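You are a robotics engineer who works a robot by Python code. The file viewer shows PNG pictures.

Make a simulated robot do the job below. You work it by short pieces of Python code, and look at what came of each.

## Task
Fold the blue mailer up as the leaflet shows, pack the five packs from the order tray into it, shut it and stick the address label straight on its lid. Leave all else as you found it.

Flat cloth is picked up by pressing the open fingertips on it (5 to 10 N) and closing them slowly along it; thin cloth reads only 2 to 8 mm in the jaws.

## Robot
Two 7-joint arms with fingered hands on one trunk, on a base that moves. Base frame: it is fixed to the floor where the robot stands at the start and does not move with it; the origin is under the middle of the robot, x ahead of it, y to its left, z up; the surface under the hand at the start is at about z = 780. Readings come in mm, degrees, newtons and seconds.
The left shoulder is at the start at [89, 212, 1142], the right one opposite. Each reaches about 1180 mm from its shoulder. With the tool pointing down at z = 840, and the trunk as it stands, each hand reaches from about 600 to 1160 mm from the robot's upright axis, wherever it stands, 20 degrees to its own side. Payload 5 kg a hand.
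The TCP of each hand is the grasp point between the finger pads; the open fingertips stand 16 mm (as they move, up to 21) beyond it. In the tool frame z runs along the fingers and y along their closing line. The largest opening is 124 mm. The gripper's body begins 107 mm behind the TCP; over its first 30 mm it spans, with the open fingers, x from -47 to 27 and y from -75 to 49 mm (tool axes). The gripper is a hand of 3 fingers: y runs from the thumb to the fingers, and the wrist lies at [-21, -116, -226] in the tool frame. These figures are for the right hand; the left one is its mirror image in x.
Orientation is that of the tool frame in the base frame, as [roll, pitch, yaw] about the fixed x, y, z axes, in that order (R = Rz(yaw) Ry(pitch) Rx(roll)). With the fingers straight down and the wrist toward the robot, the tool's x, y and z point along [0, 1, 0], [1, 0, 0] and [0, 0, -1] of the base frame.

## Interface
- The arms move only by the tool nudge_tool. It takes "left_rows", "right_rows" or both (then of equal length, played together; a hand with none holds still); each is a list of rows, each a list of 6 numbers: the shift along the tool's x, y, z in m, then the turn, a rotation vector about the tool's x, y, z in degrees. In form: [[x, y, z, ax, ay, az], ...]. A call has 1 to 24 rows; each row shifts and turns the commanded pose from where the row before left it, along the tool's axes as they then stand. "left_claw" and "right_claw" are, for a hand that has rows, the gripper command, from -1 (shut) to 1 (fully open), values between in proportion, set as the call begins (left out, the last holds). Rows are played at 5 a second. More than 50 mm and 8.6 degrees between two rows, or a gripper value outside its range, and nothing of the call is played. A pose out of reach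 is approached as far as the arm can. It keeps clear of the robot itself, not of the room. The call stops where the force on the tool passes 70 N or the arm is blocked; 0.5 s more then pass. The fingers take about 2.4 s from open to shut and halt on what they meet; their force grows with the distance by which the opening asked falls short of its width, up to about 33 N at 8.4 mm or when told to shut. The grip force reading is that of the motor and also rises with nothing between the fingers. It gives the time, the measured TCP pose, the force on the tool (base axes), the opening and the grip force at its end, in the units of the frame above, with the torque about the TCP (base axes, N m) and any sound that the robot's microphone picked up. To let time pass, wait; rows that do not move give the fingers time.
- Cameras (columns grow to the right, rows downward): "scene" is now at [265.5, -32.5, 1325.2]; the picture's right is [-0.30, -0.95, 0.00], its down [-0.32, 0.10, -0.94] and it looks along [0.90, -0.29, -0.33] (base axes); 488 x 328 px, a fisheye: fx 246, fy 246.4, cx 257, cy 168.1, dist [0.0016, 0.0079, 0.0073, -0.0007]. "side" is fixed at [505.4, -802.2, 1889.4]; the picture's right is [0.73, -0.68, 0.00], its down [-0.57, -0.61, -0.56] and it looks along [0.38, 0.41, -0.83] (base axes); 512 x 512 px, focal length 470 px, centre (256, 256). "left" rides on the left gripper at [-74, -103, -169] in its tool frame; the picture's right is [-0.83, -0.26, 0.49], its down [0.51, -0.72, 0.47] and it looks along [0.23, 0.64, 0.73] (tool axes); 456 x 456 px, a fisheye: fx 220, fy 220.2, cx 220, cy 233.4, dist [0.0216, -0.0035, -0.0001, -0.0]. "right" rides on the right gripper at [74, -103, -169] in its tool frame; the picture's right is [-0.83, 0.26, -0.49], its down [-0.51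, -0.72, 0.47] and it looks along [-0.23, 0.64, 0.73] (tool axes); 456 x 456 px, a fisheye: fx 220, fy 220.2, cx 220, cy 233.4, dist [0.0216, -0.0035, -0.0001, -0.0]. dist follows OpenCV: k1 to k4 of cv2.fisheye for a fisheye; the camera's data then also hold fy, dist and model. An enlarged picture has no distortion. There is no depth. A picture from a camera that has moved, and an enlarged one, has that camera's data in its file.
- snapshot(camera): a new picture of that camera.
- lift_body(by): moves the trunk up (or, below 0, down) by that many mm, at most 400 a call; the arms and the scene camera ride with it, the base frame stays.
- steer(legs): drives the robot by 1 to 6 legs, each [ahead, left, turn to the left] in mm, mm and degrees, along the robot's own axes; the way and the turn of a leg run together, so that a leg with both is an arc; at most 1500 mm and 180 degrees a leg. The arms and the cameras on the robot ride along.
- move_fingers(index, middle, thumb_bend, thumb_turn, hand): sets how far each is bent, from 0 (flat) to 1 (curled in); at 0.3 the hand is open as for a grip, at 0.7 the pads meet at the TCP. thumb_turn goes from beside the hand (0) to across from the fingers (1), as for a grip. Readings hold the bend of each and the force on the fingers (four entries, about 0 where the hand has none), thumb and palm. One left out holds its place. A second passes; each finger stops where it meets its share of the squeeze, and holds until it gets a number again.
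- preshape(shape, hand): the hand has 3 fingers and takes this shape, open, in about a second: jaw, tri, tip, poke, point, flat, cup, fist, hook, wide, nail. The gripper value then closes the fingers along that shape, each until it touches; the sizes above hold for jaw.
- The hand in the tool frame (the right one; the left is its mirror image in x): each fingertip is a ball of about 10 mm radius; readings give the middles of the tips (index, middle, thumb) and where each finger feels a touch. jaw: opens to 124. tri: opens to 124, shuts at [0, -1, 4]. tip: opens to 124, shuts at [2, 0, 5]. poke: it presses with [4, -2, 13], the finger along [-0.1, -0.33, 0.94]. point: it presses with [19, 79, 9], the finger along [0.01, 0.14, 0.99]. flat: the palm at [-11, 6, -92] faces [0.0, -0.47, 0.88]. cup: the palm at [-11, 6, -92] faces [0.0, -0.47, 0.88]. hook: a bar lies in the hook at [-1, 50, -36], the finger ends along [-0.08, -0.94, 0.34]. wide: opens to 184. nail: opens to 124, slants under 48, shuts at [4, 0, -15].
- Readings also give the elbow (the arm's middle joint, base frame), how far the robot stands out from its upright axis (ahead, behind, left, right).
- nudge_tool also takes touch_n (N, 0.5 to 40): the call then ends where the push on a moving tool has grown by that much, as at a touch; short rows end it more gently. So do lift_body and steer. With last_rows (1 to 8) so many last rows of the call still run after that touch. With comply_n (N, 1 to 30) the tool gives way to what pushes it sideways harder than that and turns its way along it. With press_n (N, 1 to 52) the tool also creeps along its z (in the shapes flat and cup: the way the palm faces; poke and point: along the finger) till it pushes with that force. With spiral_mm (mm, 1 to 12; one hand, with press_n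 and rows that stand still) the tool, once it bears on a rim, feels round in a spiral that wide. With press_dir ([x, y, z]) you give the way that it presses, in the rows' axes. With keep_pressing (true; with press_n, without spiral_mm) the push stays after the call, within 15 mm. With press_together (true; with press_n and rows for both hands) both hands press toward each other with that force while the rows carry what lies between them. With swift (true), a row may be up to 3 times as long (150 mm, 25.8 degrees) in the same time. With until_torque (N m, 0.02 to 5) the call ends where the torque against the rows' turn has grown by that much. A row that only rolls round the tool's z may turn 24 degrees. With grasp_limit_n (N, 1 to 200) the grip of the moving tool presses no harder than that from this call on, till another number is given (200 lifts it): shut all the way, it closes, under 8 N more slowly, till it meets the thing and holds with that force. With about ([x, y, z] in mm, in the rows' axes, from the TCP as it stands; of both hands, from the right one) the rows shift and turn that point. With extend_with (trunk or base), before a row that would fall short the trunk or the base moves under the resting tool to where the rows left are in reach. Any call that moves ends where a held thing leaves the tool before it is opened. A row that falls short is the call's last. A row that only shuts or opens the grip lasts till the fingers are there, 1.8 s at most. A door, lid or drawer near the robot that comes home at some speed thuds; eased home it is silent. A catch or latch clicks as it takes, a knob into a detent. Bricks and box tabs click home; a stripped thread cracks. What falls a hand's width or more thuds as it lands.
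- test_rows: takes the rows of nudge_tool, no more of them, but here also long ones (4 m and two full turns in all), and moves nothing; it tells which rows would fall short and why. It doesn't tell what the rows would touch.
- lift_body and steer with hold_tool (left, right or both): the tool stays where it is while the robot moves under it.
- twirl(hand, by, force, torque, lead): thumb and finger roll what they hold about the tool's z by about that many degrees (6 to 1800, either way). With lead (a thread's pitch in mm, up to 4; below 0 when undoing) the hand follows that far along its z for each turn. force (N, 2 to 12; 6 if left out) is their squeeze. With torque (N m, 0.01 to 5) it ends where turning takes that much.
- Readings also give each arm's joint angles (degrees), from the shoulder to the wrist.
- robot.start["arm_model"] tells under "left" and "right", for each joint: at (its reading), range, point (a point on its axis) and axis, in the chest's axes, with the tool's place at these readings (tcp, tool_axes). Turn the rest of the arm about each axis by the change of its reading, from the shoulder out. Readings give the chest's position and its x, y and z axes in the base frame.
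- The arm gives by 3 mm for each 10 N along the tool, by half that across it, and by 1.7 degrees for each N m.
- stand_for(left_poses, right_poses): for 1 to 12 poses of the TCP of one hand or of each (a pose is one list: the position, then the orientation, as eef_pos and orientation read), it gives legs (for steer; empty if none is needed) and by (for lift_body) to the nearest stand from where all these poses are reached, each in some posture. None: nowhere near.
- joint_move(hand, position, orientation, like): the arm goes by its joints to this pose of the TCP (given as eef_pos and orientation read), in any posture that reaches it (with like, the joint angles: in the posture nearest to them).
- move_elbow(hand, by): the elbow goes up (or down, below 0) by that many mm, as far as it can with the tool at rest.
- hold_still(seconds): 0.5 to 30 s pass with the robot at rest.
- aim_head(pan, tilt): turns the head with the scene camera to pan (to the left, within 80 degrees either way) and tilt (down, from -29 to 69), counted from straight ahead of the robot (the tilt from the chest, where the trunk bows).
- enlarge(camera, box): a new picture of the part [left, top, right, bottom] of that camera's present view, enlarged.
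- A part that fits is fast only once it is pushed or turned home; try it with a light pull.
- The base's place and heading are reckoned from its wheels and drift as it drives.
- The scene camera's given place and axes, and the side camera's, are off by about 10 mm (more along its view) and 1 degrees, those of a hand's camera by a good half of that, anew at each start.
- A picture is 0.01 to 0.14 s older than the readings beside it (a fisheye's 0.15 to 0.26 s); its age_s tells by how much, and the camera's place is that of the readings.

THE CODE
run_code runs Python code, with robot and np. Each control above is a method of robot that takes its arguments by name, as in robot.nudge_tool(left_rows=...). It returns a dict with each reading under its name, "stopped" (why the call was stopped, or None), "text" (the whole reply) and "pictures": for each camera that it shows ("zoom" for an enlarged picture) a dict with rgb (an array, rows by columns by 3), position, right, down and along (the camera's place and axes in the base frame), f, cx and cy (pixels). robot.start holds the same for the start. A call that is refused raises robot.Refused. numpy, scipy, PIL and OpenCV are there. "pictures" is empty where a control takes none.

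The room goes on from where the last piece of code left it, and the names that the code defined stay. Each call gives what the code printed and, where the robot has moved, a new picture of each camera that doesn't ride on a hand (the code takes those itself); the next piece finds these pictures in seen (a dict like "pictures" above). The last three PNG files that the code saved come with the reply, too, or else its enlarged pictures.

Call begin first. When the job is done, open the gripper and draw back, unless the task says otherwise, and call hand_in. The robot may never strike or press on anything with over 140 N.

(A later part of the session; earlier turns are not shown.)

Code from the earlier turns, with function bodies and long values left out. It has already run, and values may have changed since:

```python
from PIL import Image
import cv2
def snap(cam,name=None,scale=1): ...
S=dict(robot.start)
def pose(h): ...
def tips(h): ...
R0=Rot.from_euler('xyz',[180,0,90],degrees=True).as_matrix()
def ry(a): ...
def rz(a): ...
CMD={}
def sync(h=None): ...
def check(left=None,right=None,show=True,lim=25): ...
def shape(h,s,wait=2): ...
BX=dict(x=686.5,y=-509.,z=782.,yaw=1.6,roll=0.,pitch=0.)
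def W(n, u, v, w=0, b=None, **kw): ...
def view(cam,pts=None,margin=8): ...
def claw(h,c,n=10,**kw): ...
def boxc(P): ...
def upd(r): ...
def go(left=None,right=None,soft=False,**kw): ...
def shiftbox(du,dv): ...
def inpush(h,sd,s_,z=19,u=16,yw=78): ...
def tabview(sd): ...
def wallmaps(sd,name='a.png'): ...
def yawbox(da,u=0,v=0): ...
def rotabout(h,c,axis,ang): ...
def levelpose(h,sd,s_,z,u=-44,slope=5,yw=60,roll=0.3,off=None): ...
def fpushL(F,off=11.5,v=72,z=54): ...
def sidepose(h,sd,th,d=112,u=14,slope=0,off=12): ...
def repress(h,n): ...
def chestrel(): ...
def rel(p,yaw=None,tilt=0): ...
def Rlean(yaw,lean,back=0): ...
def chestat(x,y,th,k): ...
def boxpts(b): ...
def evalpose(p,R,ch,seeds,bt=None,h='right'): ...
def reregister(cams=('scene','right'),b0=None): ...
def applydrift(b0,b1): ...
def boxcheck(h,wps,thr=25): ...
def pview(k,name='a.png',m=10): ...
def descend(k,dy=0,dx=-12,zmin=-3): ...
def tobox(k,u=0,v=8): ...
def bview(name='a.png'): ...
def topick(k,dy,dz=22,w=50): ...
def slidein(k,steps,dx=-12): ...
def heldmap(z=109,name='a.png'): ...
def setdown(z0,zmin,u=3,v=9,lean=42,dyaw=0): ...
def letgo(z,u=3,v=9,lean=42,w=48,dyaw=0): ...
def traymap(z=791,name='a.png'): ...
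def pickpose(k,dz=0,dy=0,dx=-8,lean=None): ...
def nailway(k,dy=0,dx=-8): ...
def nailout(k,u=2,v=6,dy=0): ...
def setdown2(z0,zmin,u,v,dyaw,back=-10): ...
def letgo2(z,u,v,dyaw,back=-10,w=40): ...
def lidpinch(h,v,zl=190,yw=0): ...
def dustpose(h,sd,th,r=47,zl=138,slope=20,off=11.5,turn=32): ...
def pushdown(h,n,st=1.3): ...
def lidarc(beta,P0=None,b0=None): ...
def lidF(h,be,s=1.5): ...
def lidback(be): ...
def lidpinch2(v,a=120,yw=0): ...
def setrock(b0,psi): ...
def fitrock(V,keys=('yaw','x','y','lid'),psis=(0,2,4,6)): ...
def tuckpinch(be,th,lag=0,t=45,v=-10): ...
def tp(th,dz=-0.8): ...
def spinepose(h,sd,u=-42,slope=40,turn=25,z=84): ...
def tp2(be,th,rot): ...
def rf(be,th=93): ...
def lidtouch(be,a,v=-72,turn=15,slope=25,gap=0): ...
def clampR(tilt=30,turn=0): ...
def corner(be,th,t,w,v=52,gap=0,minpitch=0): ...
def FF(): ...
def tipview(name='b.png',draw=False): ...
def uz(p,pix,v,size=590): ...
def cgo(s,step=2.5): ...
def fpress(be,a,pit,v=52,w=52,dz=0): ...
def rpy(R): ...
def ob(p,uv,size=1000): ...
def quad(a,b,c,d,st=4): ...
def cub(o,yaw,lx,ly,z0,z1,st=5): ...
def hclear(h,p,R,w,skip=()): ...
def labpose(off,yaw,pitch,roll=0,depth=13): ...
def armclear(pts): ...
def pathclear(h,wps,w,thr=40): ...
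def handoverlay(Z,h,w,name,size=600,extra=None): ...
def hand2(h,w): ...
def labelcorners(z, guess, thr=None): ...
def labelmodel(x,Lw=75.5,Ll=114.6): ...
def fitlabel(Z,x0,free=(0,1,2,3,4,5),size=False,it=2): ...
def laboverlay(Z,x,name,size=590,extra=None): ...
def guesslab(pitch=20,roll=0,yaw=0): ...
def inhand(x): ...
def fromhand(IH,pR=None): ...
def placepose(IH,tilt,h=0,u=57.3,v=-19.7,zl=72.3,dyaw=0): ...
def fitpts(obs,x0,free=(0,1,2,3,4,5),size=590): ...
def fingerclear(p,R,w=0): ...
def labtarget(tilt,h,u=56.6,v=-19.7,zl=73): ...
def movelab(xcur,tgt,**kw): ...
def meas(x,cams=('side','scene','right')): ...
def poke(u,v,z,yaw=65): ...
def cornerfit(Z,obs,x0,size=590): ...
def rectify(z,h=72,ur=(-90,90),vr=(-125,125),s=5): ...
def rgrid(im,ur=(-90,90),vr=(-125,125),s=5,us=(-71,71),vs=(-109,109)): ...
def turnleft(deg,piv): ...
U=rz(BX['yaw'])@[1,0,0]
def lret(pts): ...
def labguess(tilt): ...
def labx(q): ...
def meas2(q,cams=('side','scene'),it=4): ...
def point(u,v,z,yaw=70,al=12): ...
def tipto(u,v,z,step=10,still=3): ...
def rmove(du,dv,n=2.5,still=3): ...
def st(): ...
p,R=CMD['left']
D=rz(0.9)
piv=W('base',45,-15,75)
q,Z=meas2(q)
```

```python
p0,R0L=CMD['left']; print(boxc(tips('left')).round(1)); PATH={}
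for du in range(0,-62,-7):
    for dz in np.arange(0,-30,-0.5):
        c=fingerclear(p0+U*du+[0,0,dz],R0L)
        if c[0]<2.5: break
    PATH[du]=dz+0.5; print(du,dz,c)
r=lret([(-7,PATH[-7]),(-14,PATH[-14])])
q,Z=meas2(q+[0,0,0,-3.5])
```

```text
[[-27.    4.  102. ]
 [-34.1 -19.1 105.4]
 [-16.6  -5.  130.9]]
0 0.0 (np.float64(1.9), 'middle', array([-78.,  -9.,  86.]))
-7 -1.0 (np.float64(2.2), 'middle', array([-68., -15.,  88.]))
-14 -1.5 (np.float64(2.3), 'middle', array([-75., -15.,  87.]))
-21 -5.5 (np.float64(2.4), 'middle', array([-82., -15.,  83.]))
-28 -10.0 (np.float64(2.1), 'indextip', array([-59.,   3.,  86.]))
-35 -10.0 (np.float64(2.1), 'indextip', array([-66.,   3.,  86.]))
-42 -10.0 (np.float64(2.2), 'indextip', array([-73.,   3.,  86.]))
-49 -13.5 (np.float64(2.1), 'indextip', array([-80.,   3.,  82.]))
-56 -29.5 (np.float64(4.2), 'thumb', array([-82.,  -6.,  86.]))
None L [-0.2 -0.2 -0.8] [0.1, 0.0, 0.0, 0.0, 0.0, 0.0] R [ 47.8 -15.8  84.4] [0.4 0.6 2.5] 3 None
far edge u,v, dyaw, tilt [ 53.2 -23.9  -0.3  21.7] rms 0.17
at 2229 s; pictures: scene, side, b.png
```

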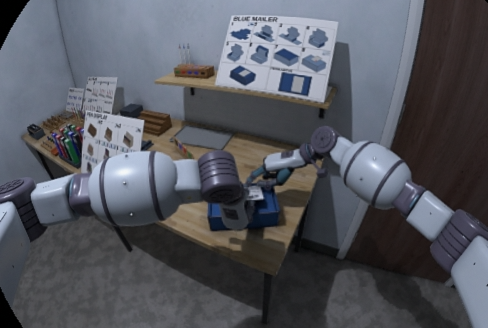

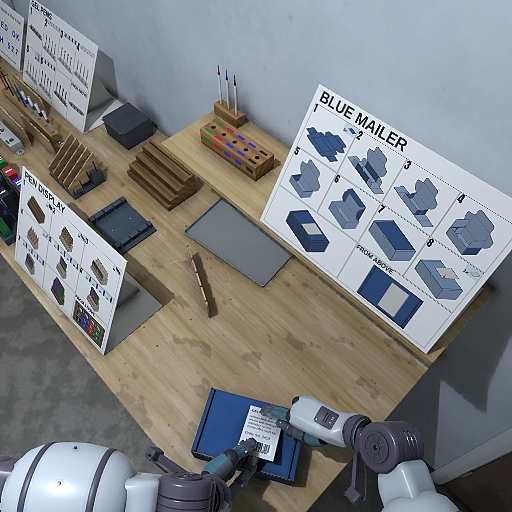

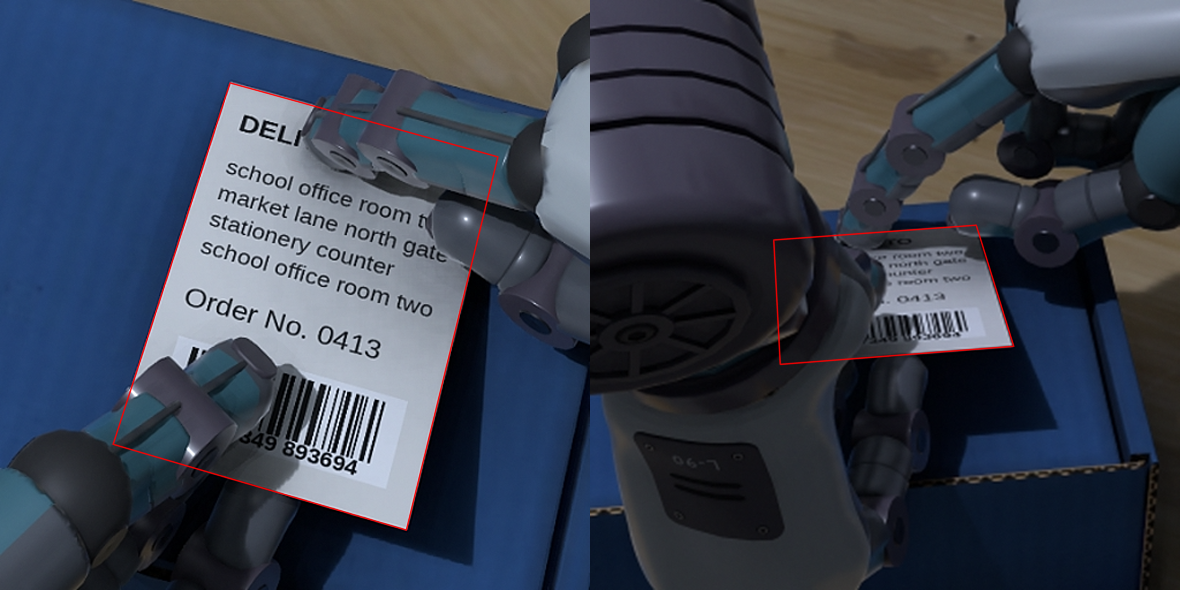

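```python
r=lret([(-21,PATH[-21]),(-28,PATH[-28])])
q,Z=meas2(q+[0,0,0,-5.5])
```

```text
None L [-0.2 -0.   0.1] [0.2, 0.0, 0.1, 0.1, 0.0, 0.0] R [ 48.4 -13.9  82.9] [ 0.3 -0.6  2.2] 3 None
far edge u,v, dyaw, tilt [ 53.5 -23.6  -0.5  14.5] rms 0.19
at 2232 s; pictures: scene, side, b.png
```

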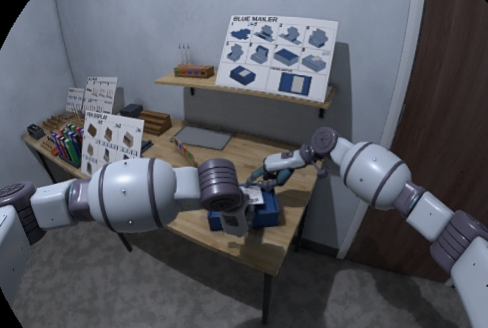

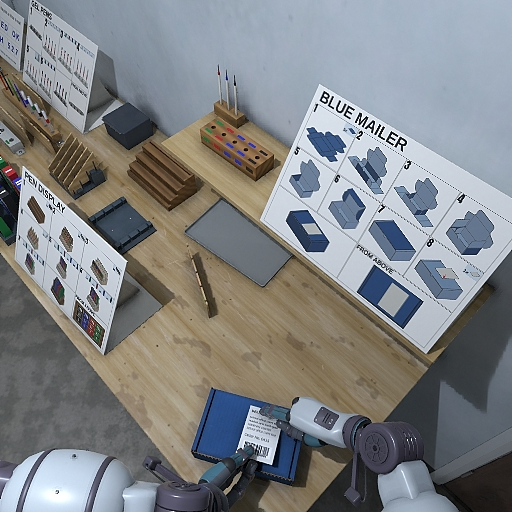

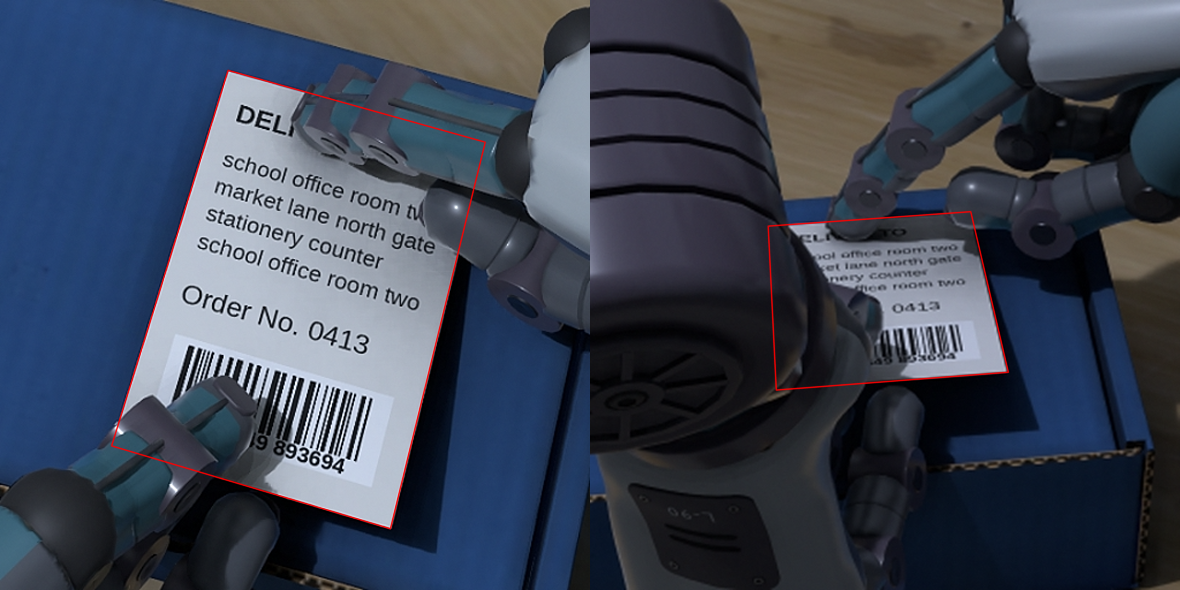

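```python
r=go(left=[(p0+U*du+[0,0,dz],R0L) for du,dz in [(-42,-10),(-56,-10)]],step=5,quiet=True,still=4,soft=True); st(); print(r['stopped'],[l for l in r['text'].split('\n') if 'sound' in l or 'heard' in l])
q,Z=meas2([54,-23.6,-0.5,-1])
```

```text
R [ 48.5 -14.8  78.2] [18.8, 78.2, 0.1] [ 0.1 -1.1  2.8] 3 L [0.1, 0.1, 0.0, 0.0, 0.1, 0.0] [0.71, 0.71, 0.6, 1.0]
None []
far edge u,v, dyaw, tilt [ 52.9 -24.1  -0.3  -1.3] rms 0.2
at 2234 s; pictures: scene, side, b.png
```

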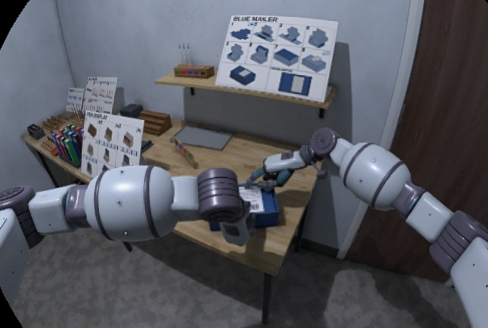

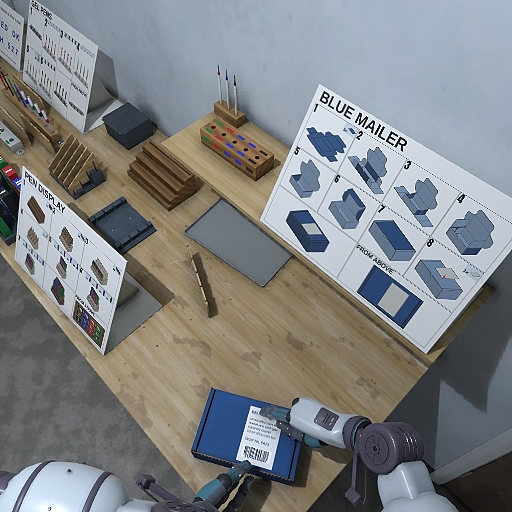

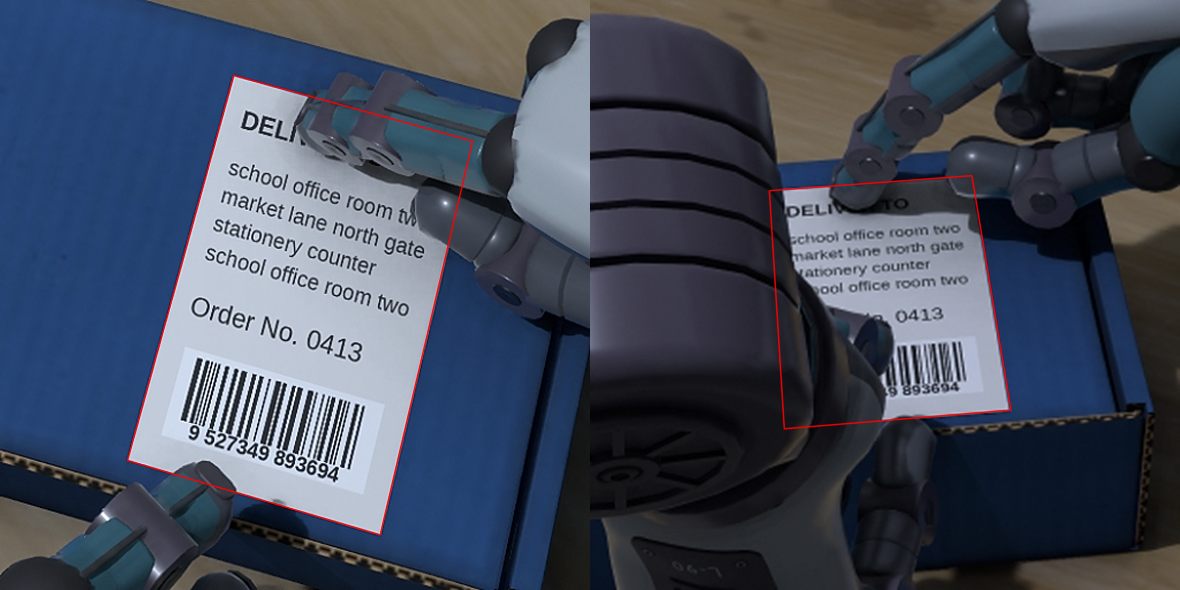

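```python
p,R=CMD['left']
wp=[(p+U*-25+[0,0,15],R),(p+U*-50+rz(BX['yaw'])@[0,70,0]+[0,0,70],R),(p+U*-50+rz(BX['yaw'])@[0,190,0]+[0,0,110],R)]
print(check(left=wp))
go(left=wp,step=15,quiet=True)
def pressz(n,rows=8):
    sync('right'); r=upd(robot.nudge_tool(right_rows=[[0]*6]*rows,press_n=n,press_dir=list(pose('right')[1].T@[0,0,-1])))
    print('R',boxc(tips('right'))[0].round(1),(np.array(S['right_contact_force'])@rz(BX['yaw'])).round(1),S['right_finger forces'],r['stopped']); return r
r=pressz(9,10); print(r['text'][-500:])
q,Z=meas2(q)
```

```text
check: every row is in reach {} {'left': (array([  98.,   72.,  -80.,  135., -114.,   68.,   58.]), 0, array([ -78., -299., 1208.]))}
True
R [ 47.7 -15.2  77.8] [-1.6 -1.4  9.4] [9.0, 0.0, 0.0, 0.1, 0.0, 0.0] None
.6]]
right_touch: [[19.0, 77.1, 7.0], -, -]
right_joint angles: [85.4, 26.9, -64.4, 69.4, 100.4, -55.5, -54.3]
right_elbow: [565.3, -1162.9, 1054.3]
right joints allow a turn about the tool's z of: [210.0, -120.0]
trunk travel left (down, up): [-451.0, 113.0]
robot x, y, heading: [-22.8, -999.3, 25.0]
stands out: [893.0, 260.0, 737.0, 495.0]
chest position: [24.6, -975.5, 1267.7]
chest axes: [[0.818, 0.3818, -0.4303], [-0.4229, 0.9062, 0.0002], [0.39, 0.1817, 0.9027]]
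head pan, tilt: [2.9, 38.1]
far edge u,v, dyaw, tilt [ 52.9 -23.9  -0.2  -1.5] rms 0.27
at 2240 s; pictures: scene, side, b.png
```

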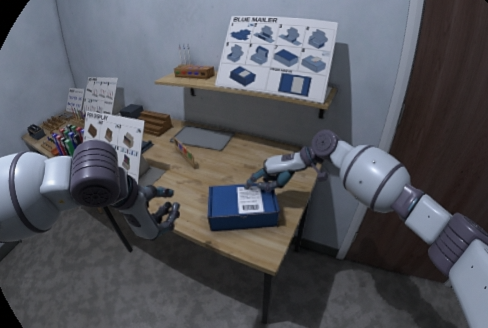

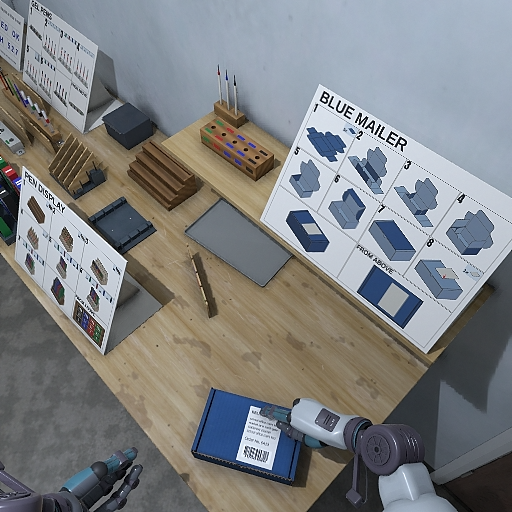

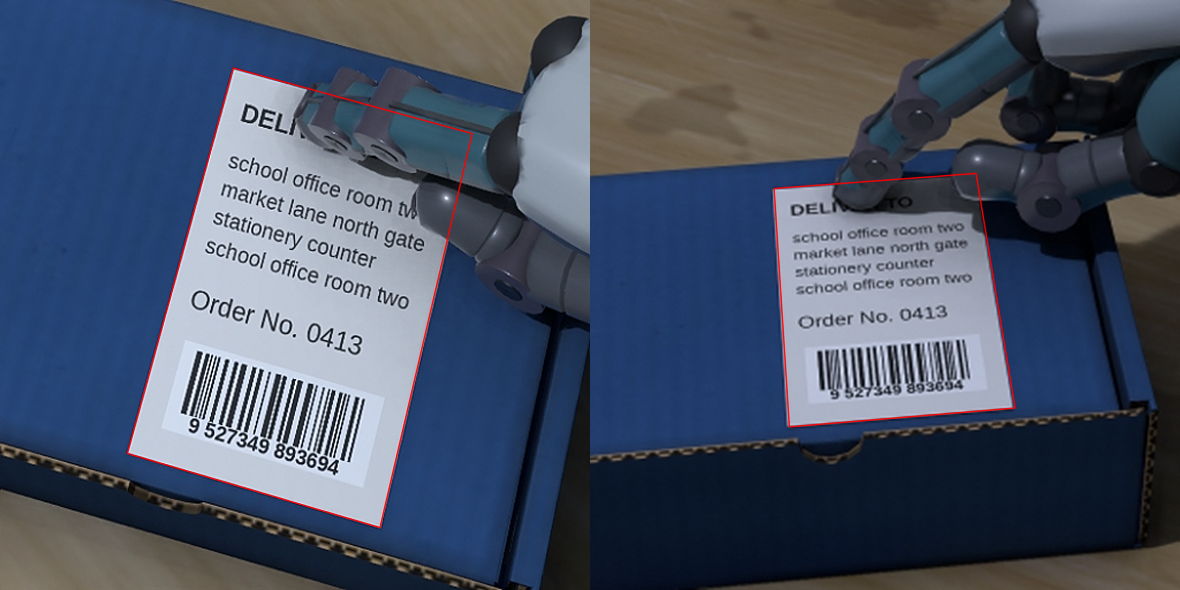

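```python
sync('right'); go(right=(CMD['right'][0]+[0,0,15],None),step=5,quiet=True)
print(check(right=[point(44,-24,88,68,2),point(44,4,72,68,2),point(-51,4,72,68,2),point(-51,-52,72,68,2),point(44,-52,72,68,2)]))
sync('right'); go(right=point(44,-24,88,68,2),step=8,astep=3,quiet=True,still=2); print(boxc(tips('right')).round(1))
def dab(u,v,n=8,rows=9):
    zl=78.5-(48-u)*0.026
    tipto(u,v,zl+10,step=12,still=1); tipto(u,v,zl+3,step=5,still=1)
    pressz(n,rows); sync('right'); go(right=(CMD['right'][0]+[0,0,13],None),step=7,quiet=True)
for u,v in [(44,4),(44,-24),(44,-52),(20,-52),(20,-24),(20,4),(-4,-24)]: dab(u,v)
q,Z=meas2(q)
```

```text
check: every row is in reach {('right', 'shelf'): (65, 'wrist')} {'right': (array([ 92.,  29., -70.,  71.,  95., -61., -47.]), 0, array([  582., -1169.,  1094.]))}
True
[[  41.7  -26.4   95. ]
 [  39.4 -119.4  160.7]
 [  22.1  -63.5  125.3]]
R [45.6  5.  79.1] [-0.8 -2.1  7.4] [7.0, 0.0, 0.0, 0.1, 0.0, 0.0] None
R [ 46.3 -24.   78.4] [ 0.3 -2.   8.8] [8.6, 0.0, 0.0, 0.0, 0.0, 0.0] None
R [ 44.8 -53.1  78.8] [-0.5 -1.   6.5] [6.5, 0.0, 0.0, 0.1, 0.0, 0.1] None
R [ 20.3 -52.9  77.8] [-0.3 -1.8  7.8] [8.1, 0.1, 0.0, 0.1, 0.1, 0.0] None
R [ 20.6 -23.   76.7] [-0.1 -2.5  8. ] [7.5, 0.1, 0.1, 0.0, 0.0, 0.1] None
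R [19.7  2.7 79.9] [-1.  -2.3  8.8] [8.0, 0.0, 0.0, 0.1, 0.0, 0.0] None
R [ -2.2 -23.3  76.7] [ 0.2 -1.8  9. ] [9.4, 0.0, 0.0, 0.0, 0.0, 0.1] None
far edge u,v, dyaw, tilt [ 52.8 -24.1  -0.4  -1.5] rms 0.16
at 2276 s; pictures: scene, side, b.png
```

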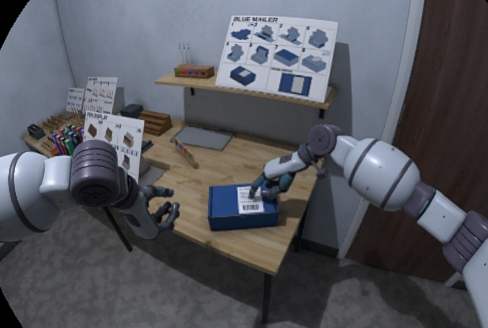

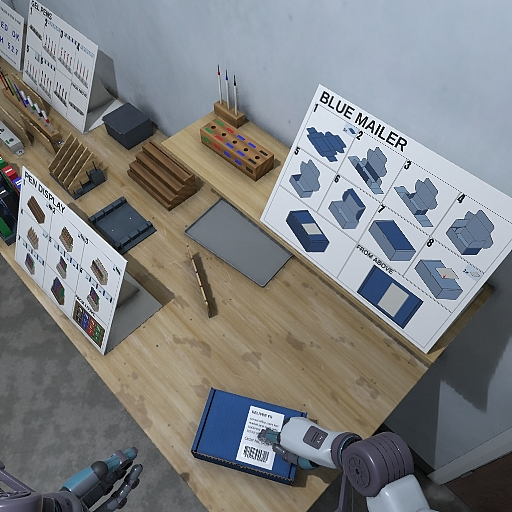

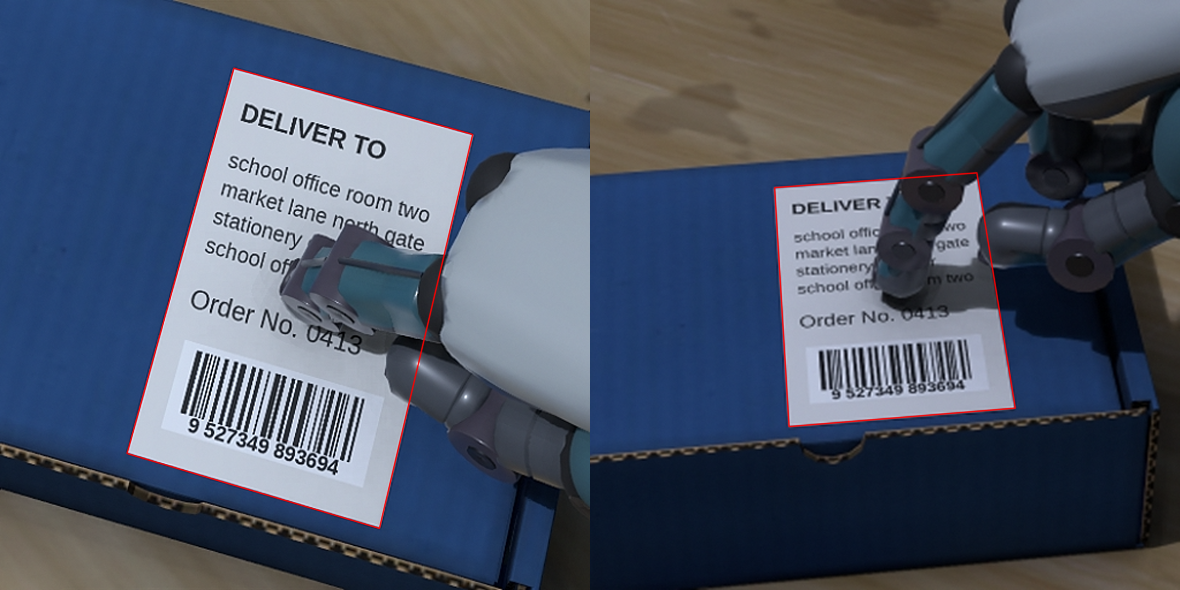

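```python
for u,v in [(-4,4),(-4,-52),(-28,-52),(-28,-24),(-28,4),(-50,4),(-50,-24),(-50,-52)]: dab(u,v)
dab(-4,-24,13,14)
q,Z=meas2(q)
```

```text
R [-4.5  3.3 77.2] [-1.3 -2.   8.2] [8.5, 0.0, 0.0, 0.1, 0.0, 0.0] None
R [ -4.3 -52.2  78. ] [ 1.3 -2.   7.2] [7.3, 0.1, 0.0, 0.0, 0.0, 0.0] None
R [-27.6 -49.6  76.8] [-1.3 -1.4  7.5] [7.6, 0.1, 0.1, 0.0, 0.0, 0.0] None
R [-27.7 -21.1  76.3] [ 0.2 -2.   6.4] [7.1, 0.0, 0.0, 0.1, 0.0, 0.0] None
R [-27.8   4.4  75.6] [-0.2 -1.8  7.1] [7.2, 0.0, 0.0, 0.0, 0.0, 0.0] None
R [-51.9   3.2  74.1] [ 0.3 -1.2  7.5] [7.7, 0.1, 0.0, 0.0, 0.1, 0.0] None
R [-48.8 -23.1  74.8] [ 1.5 -3.   7.9] [7.5, 0.0, 0.0, 0.1, 0.1, 0.1] None
R [-51.2 -51.6  74.4] [-1.2 -1.9  7.9] [8.2, 0.0, 0.1, 0.0, 0.0, 0.0] None
R [ -2.  -24.7  75.7] [ 0.6 -1.6 12.3] [12.7, 0.0, 0.0, 0.0, 0.0, 0.0] None
far edge u,v, dyaw, tilt [ 52.8 -24.   -0.4  -1.5] rms 0.19
at 2322 s; pictures: scene, side, b.png
```

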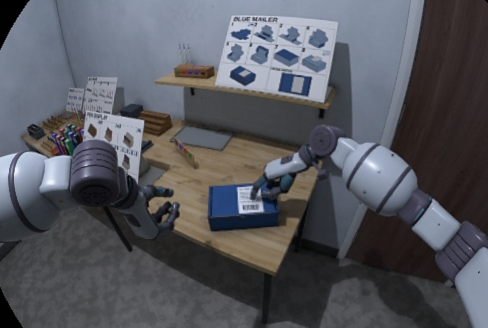

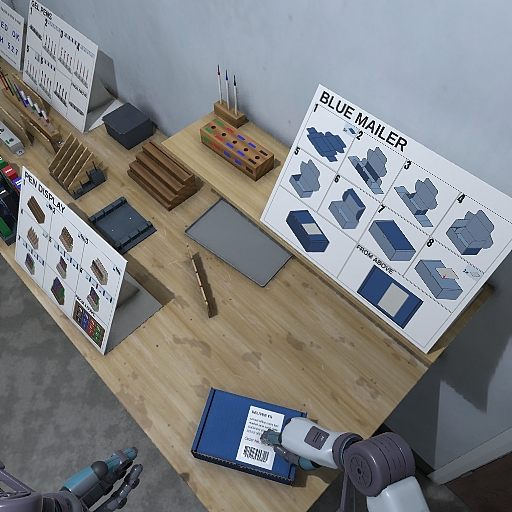

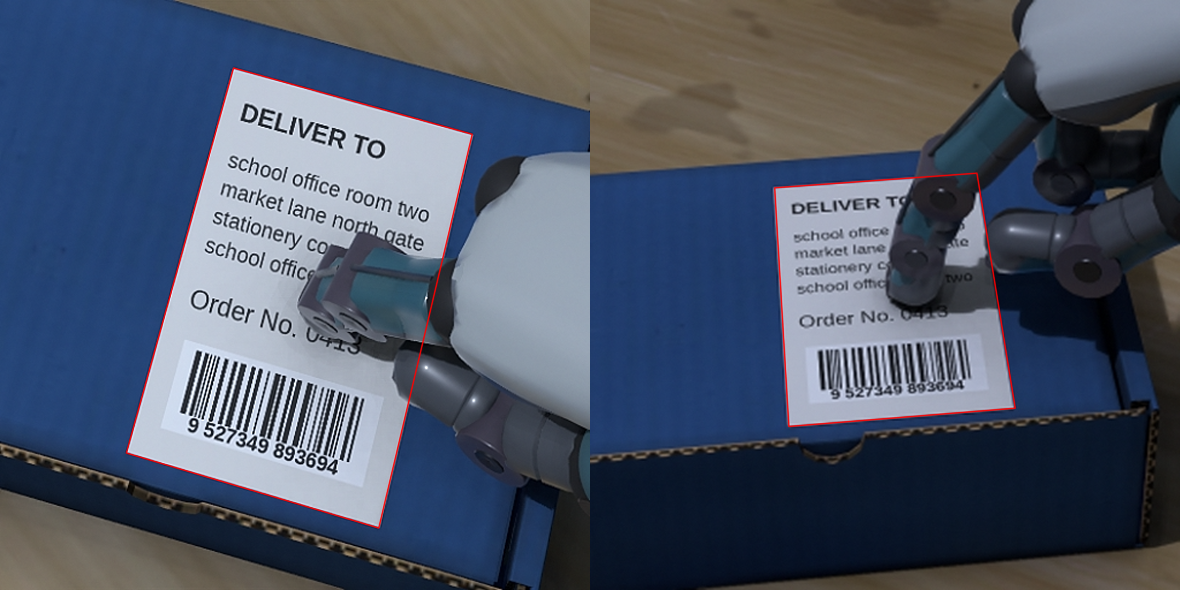

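```python
def stroke(du,dv,n=5,step=5):
    sync('right'); d=rz(BX['yaw'])@[du,dv,0]
    r=go(right=(CMD['right'][0]+d,None),step=step,quiet=True,press_n=n,press_dir=list(CMD['right'][1].T@[0,0,-1]),soft=True)
    print('R',boxc(tips('right'))[0].round(1),(np.array(S['right_contact_force'])@rz(BX['yaw'])).round(1),S['right_finger forces'],r['stopped'])
tipto(40,-24,88,step=12,still=1); tipto(40,-24,81,step=5,still=1); pressz(5,6)
stroke(-7,0,step=2); stroke(-7,0,step=2)
q,Z=meas2(q)
```

```text
R [ 39. -25.  80.] [-0.6 -0.7  5.8] [4.5, 0.0, 0.0, 0.1, 0.1, 0.0] None
R [ 33.9 -25.8  79.3] [ 1.8 -0.7  4.1] [4.6, 0.0, 0.1, 0.1, 0.1, 0.0] None
R [ 26.3 -24.7  78.5] [2.1 0.5 4.7] [4.9, 0.0, 0.0, 0.0, 0.0, 0.0] None
far edge u,v, dyaw, tilt [ 52.8 -23.9  -0.4  -1.4] rms 0.21
at 2328 s; pictures: scene, side, b.png
```

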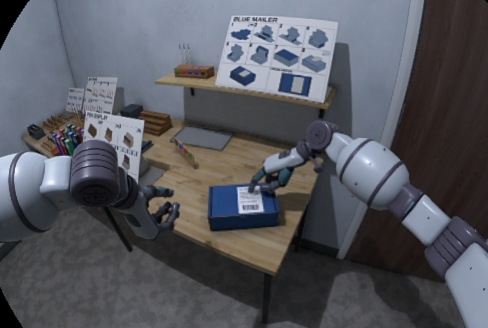

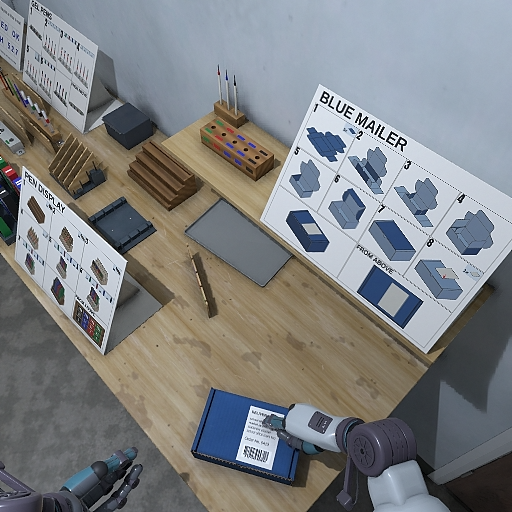

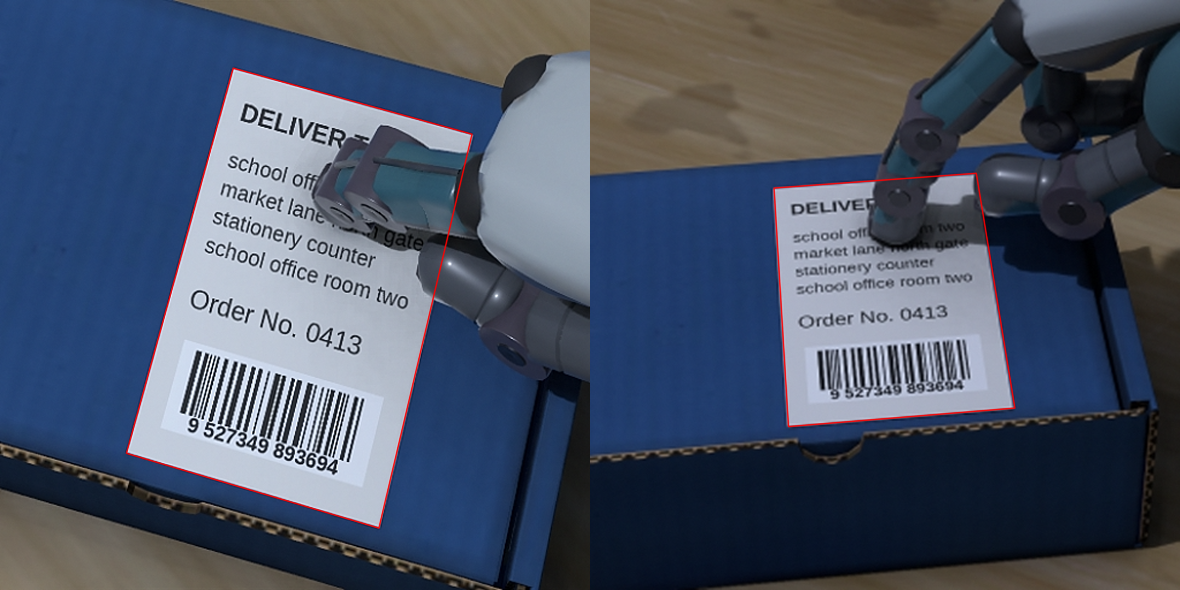

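```python
def lift(): sync('right'); go(right=(CMD['right'][0]+[0,0,13],None),step=7,quiet=True)
stroke(-36,0,step=5); lift()
def lane(u,v,du):
    zl=78.5-(48-u)*0.03
    tipto(u,v,zl+11,step=15,still=1); tipto(u,v,zl+3,step=5,still=1); pressz(5,5); stroke(du,0,step=5); lift()
lane(-52,-24,55); lane(-52,5,55); lane(45,5,-55)
q,Z=meas2(q)
if abs(q[0]-52.8)<1 and abs(q[2]+0.4)<0.6:
    lane(45,-53,-55); lane(-52,-53,55)
    q,Z=meas2(q)
```

```text
R [ -9.3 -26.3  76.7] [0.6 0.3 3.6] [3.4, 0.0, 0.0, 0.0, 0.0, 0.0] None
R [-51.8 -24.4  76.2] [-0.7 -1.6  3.8] [4.2, 0.1, 0.0, 0.1, 0.0, 0.0] None
R [  1.3 -22.7  77.5] [-2.9  0.3  6.3] [6.2, 0.0, 0.0, 0.1, 0.0, 0.1] None
R [-49.6   5.9  75.6] [-0.8 -0.4  3.6] [3.8, 0.0, 0.0, 0.0, 0.1, 0.0] None
R [ 4.1  5.4 77.9] [-1.6  1.6  4.5] [4.8, 0.1, 0.0, 0.0, 0.0, 0.0] None
R [44.   7.  79.4] [ 0.1 -0.4  3.2] [3.7, 0.0, 0.0, 0.2, 0.0, 0.1] None
R [-7.4  5.  78.6] [2.3 0.2 4.7] [4.8, 0.0, 0.0, 0.1, 0.0, 0.0] None
far edge u,v, dyaw, tilt [ 52.9 -23.8  -0.4  -1.5] rms 0.25
R [ 44.  -51.7  80.2] [-0.6 -1.   4.4] [4.9, 0.0, 0.0, 0.0, 0.0, 0.1] None
R [ -8.1 -53.3  77.3] [ 2.  -0.2  4.9] [4.7, 0.0, 0.0, 0.1, 0.0, 0.1] None
R [-51.9 -51.   75.2] [-0.7 -0.8  5.1] [4.8, 0.0, 0.0, 0.0, 0.0, 0.0] None
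R [ -0.2 -51.3  78.5] [-1.8  0.3  6. ] [5.5, 0.0, 0.0, 0.1, 0.1, 0.0] None
far edge u,v, dyaw, tilt [ 52.9 -24.   -0.4  -1.5] rms 0.2
at 2364 s; pictures: scene, side, b.png
```

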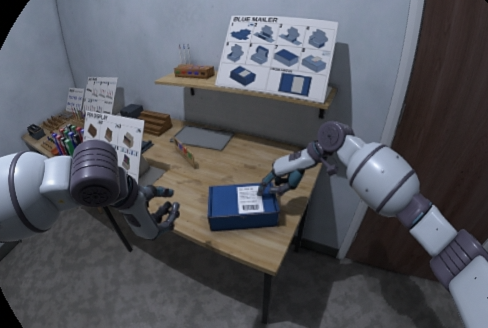

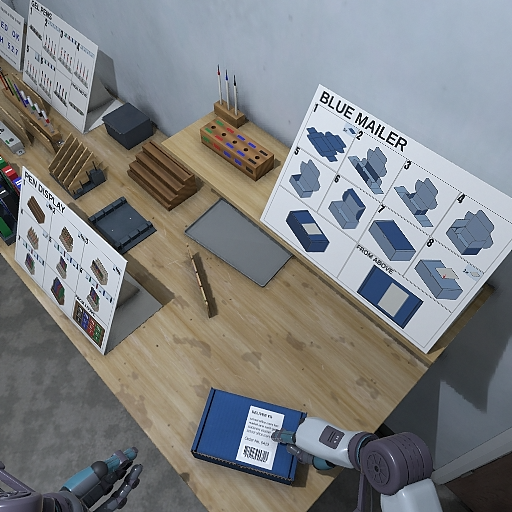

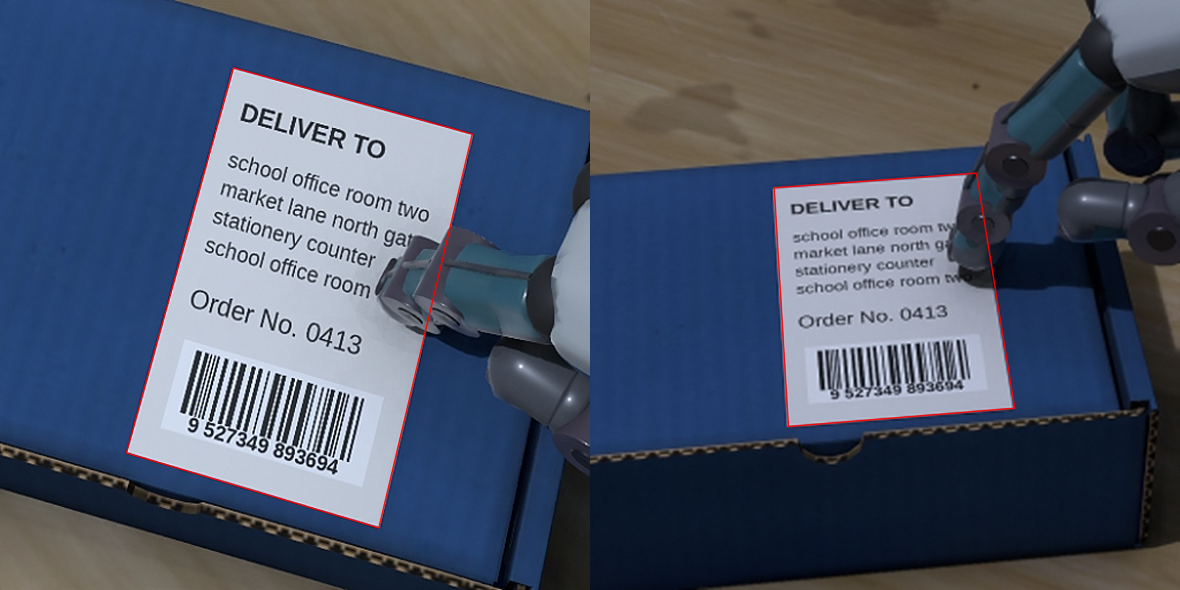

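```python
sync(); p,R=CMD['right']; Vv=rz(BX['yaw'])@[0,1,0]
R2=rz(BX['yaw']+35)@ry(-15)@R0
wp=[(p+[0,0,70],R),(p+[0,0,110]-U*110-Vv*40,R2),(p+[0,0,110]-U*170-Vv*70,R2)]
ok=check(right=wp); print(ok)
if ok:
    go(right=wp,step=20,astep=5,quiet=True)
    shape('right','jaw',0.5); shape('left','jaw',0.5)
    upd(robot.nudge_tool(left_rows=[[0]*6]*12,right_rows=[[0]*6]*12,left_claw=1,right_claw=1,grasp_limit_n=200))
    print(S['left_width'],S['right_width'],boxc(tips('left')).round(0),boxc(tips('right')).round(0))
    z=view('side',margin=6)
    im=rectify(z,70); im=(255*(im/255.)**0.7).astype(np.uint8); Image.fromarray(im).save('c.png')
    ims=[cv2.resize((255*(view(c)['rgb']/255.)**0.7).astype(np.uint8),(600,600),interpolation=cv2.INTER_CUBIC) for c in ('scene','left','right')]
    Image.fromarray(np.hstack(ims)).save('b.png')
```

```text
check: every row is in reach {} {'right': (array([ 61.,  55., -37., 125.,  61., -57.,   9.]), 0, array([  466., -1423.,  1038.]))}
True
right jaw [[8.8, 70.7, 3.9], [-15.2, 71.6, 4.3], [-0.1, -71.9, 1.4]]
left jaw [[-8.6, 48.9, 4.9], [15.7, 49.2, 5.5], [0.5, -58.2, 4.2]]
117.5 116.5 [[-167.  198.  145.]
 [-174.  175.  147.]
 [-102.  186.  272.]] [[-125. -151.  208.]
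 [-111. -170.  208.]
 [-234. -238.  174.]]
at 2378 s; pictures: scene, side, c.png, b.png
```

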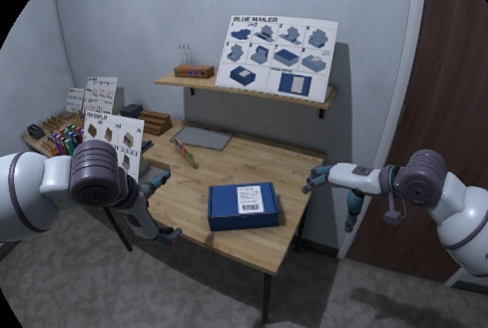

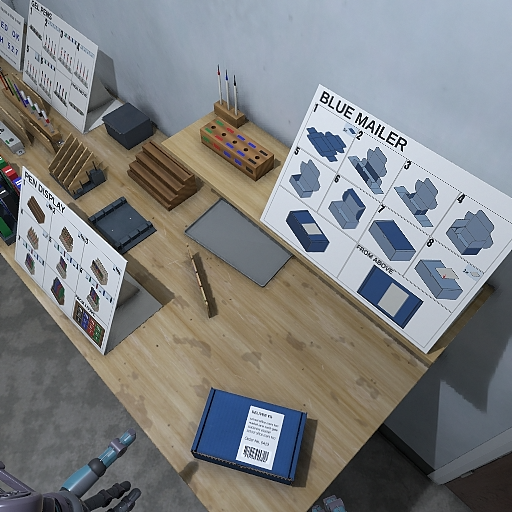

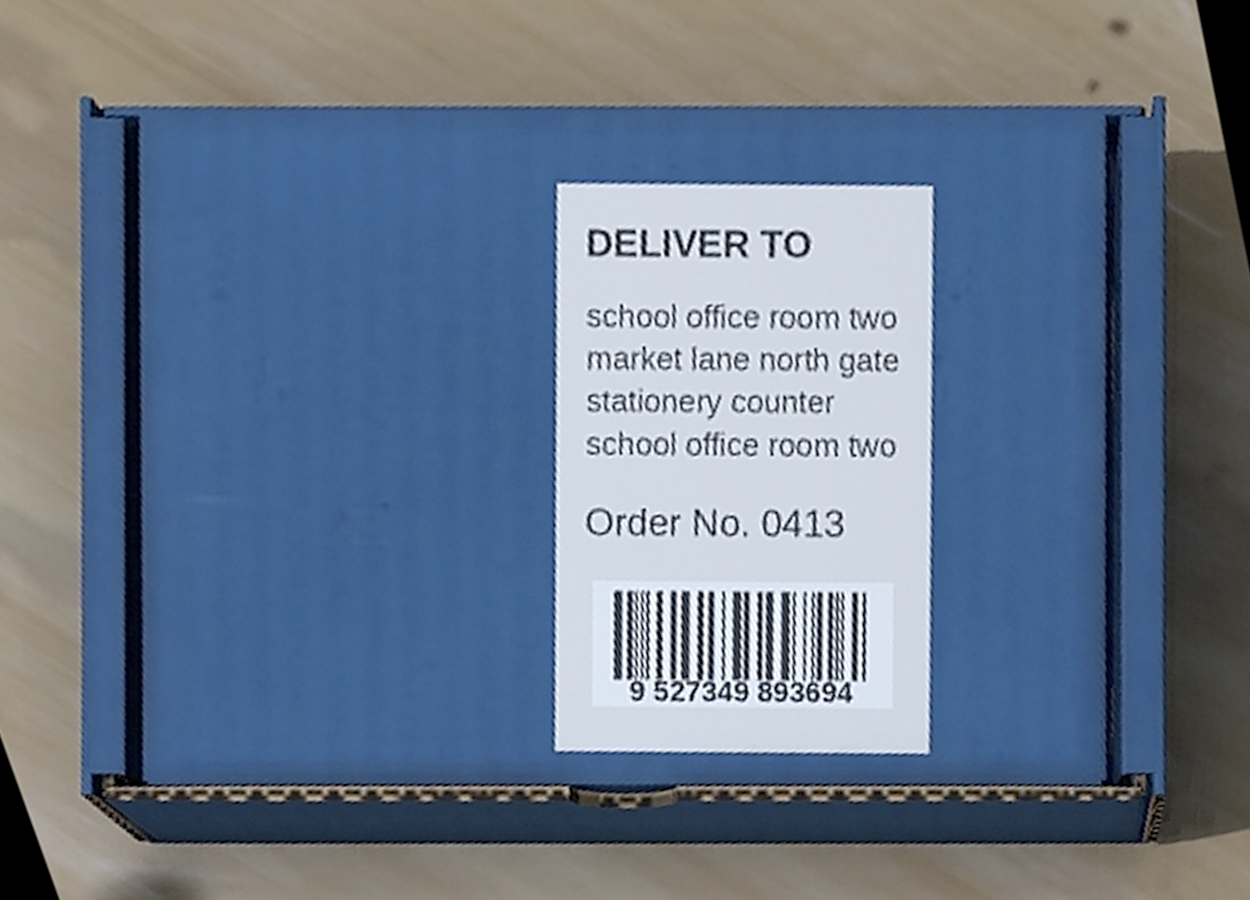

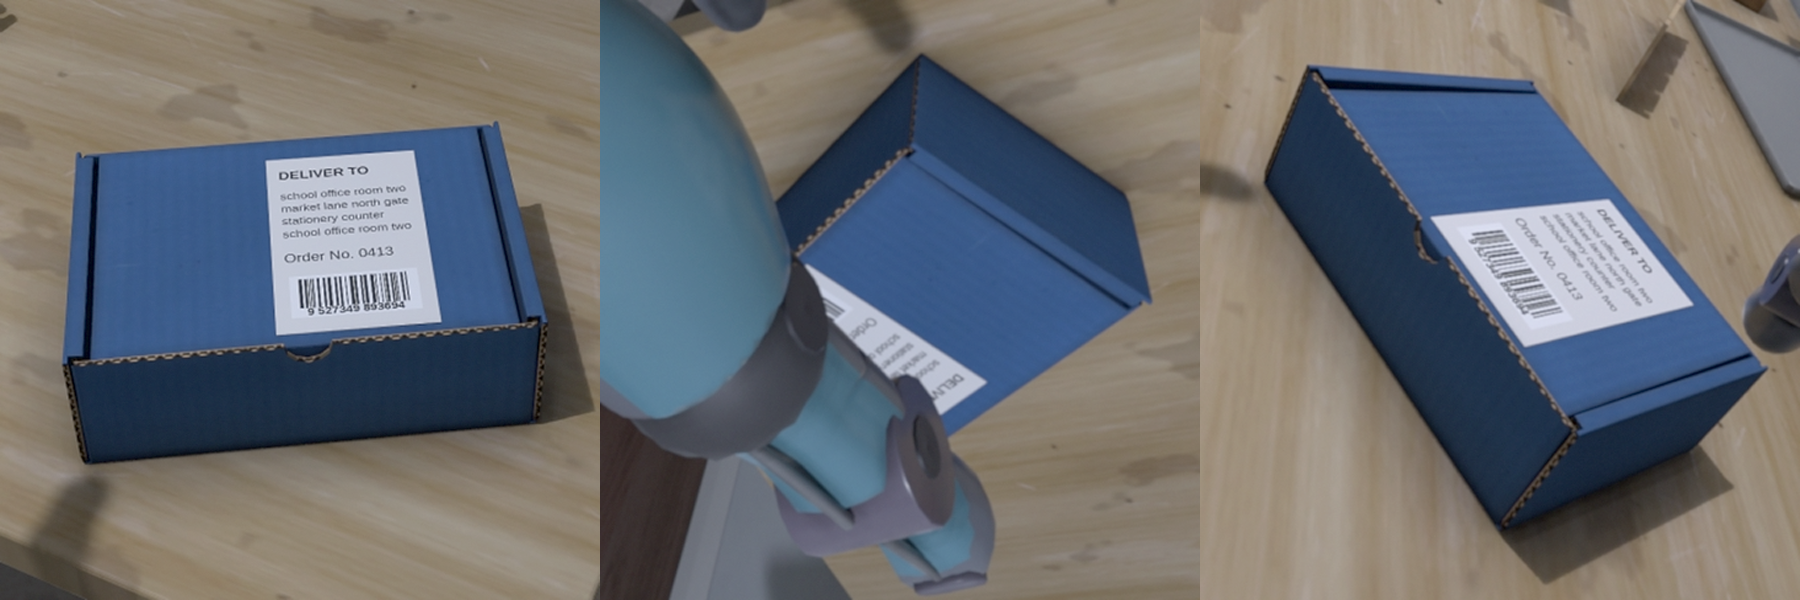

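```python
r=upd(robot.hold_still(seconds=10))
a=robot.start['pictures']['side']['rgb'].astype(np.uint8); b=snap('side')['rgb'].astype(np.uint8)
Image.fromarray(np.hstack([cv2.resize(k,(900,900),interpolation=cv2.INTER_CUBIC) for k in (a,b)])).save('b.png')
d=np.abs(cv2.GaussianBlur(a,(0,0),1).astype(int)-cv2.GaussianBlur(b,(0,0),1).astype(int)).max(2)
Image.fromarray(np.clip(d*4,0,255).astype(np.uint8)).resize((900,900)).save('c.png')
q,Z=meas2(q); os=None
Image.fromarray(np.hstack([cv2.resize(k,(900,900),interpolation=cv2.INTER_CUBIC) for k in (a,b)])).save('b.png')
print(S['left_width'],S['right_width'])
```

```text
far edge u,v, dyaw, tilt [ 52.9 -23.9  -0.4  -1.5] rms 0.25
117.5 116.5
at 2393 s; pictures: scene, side, c.png, b.png
```

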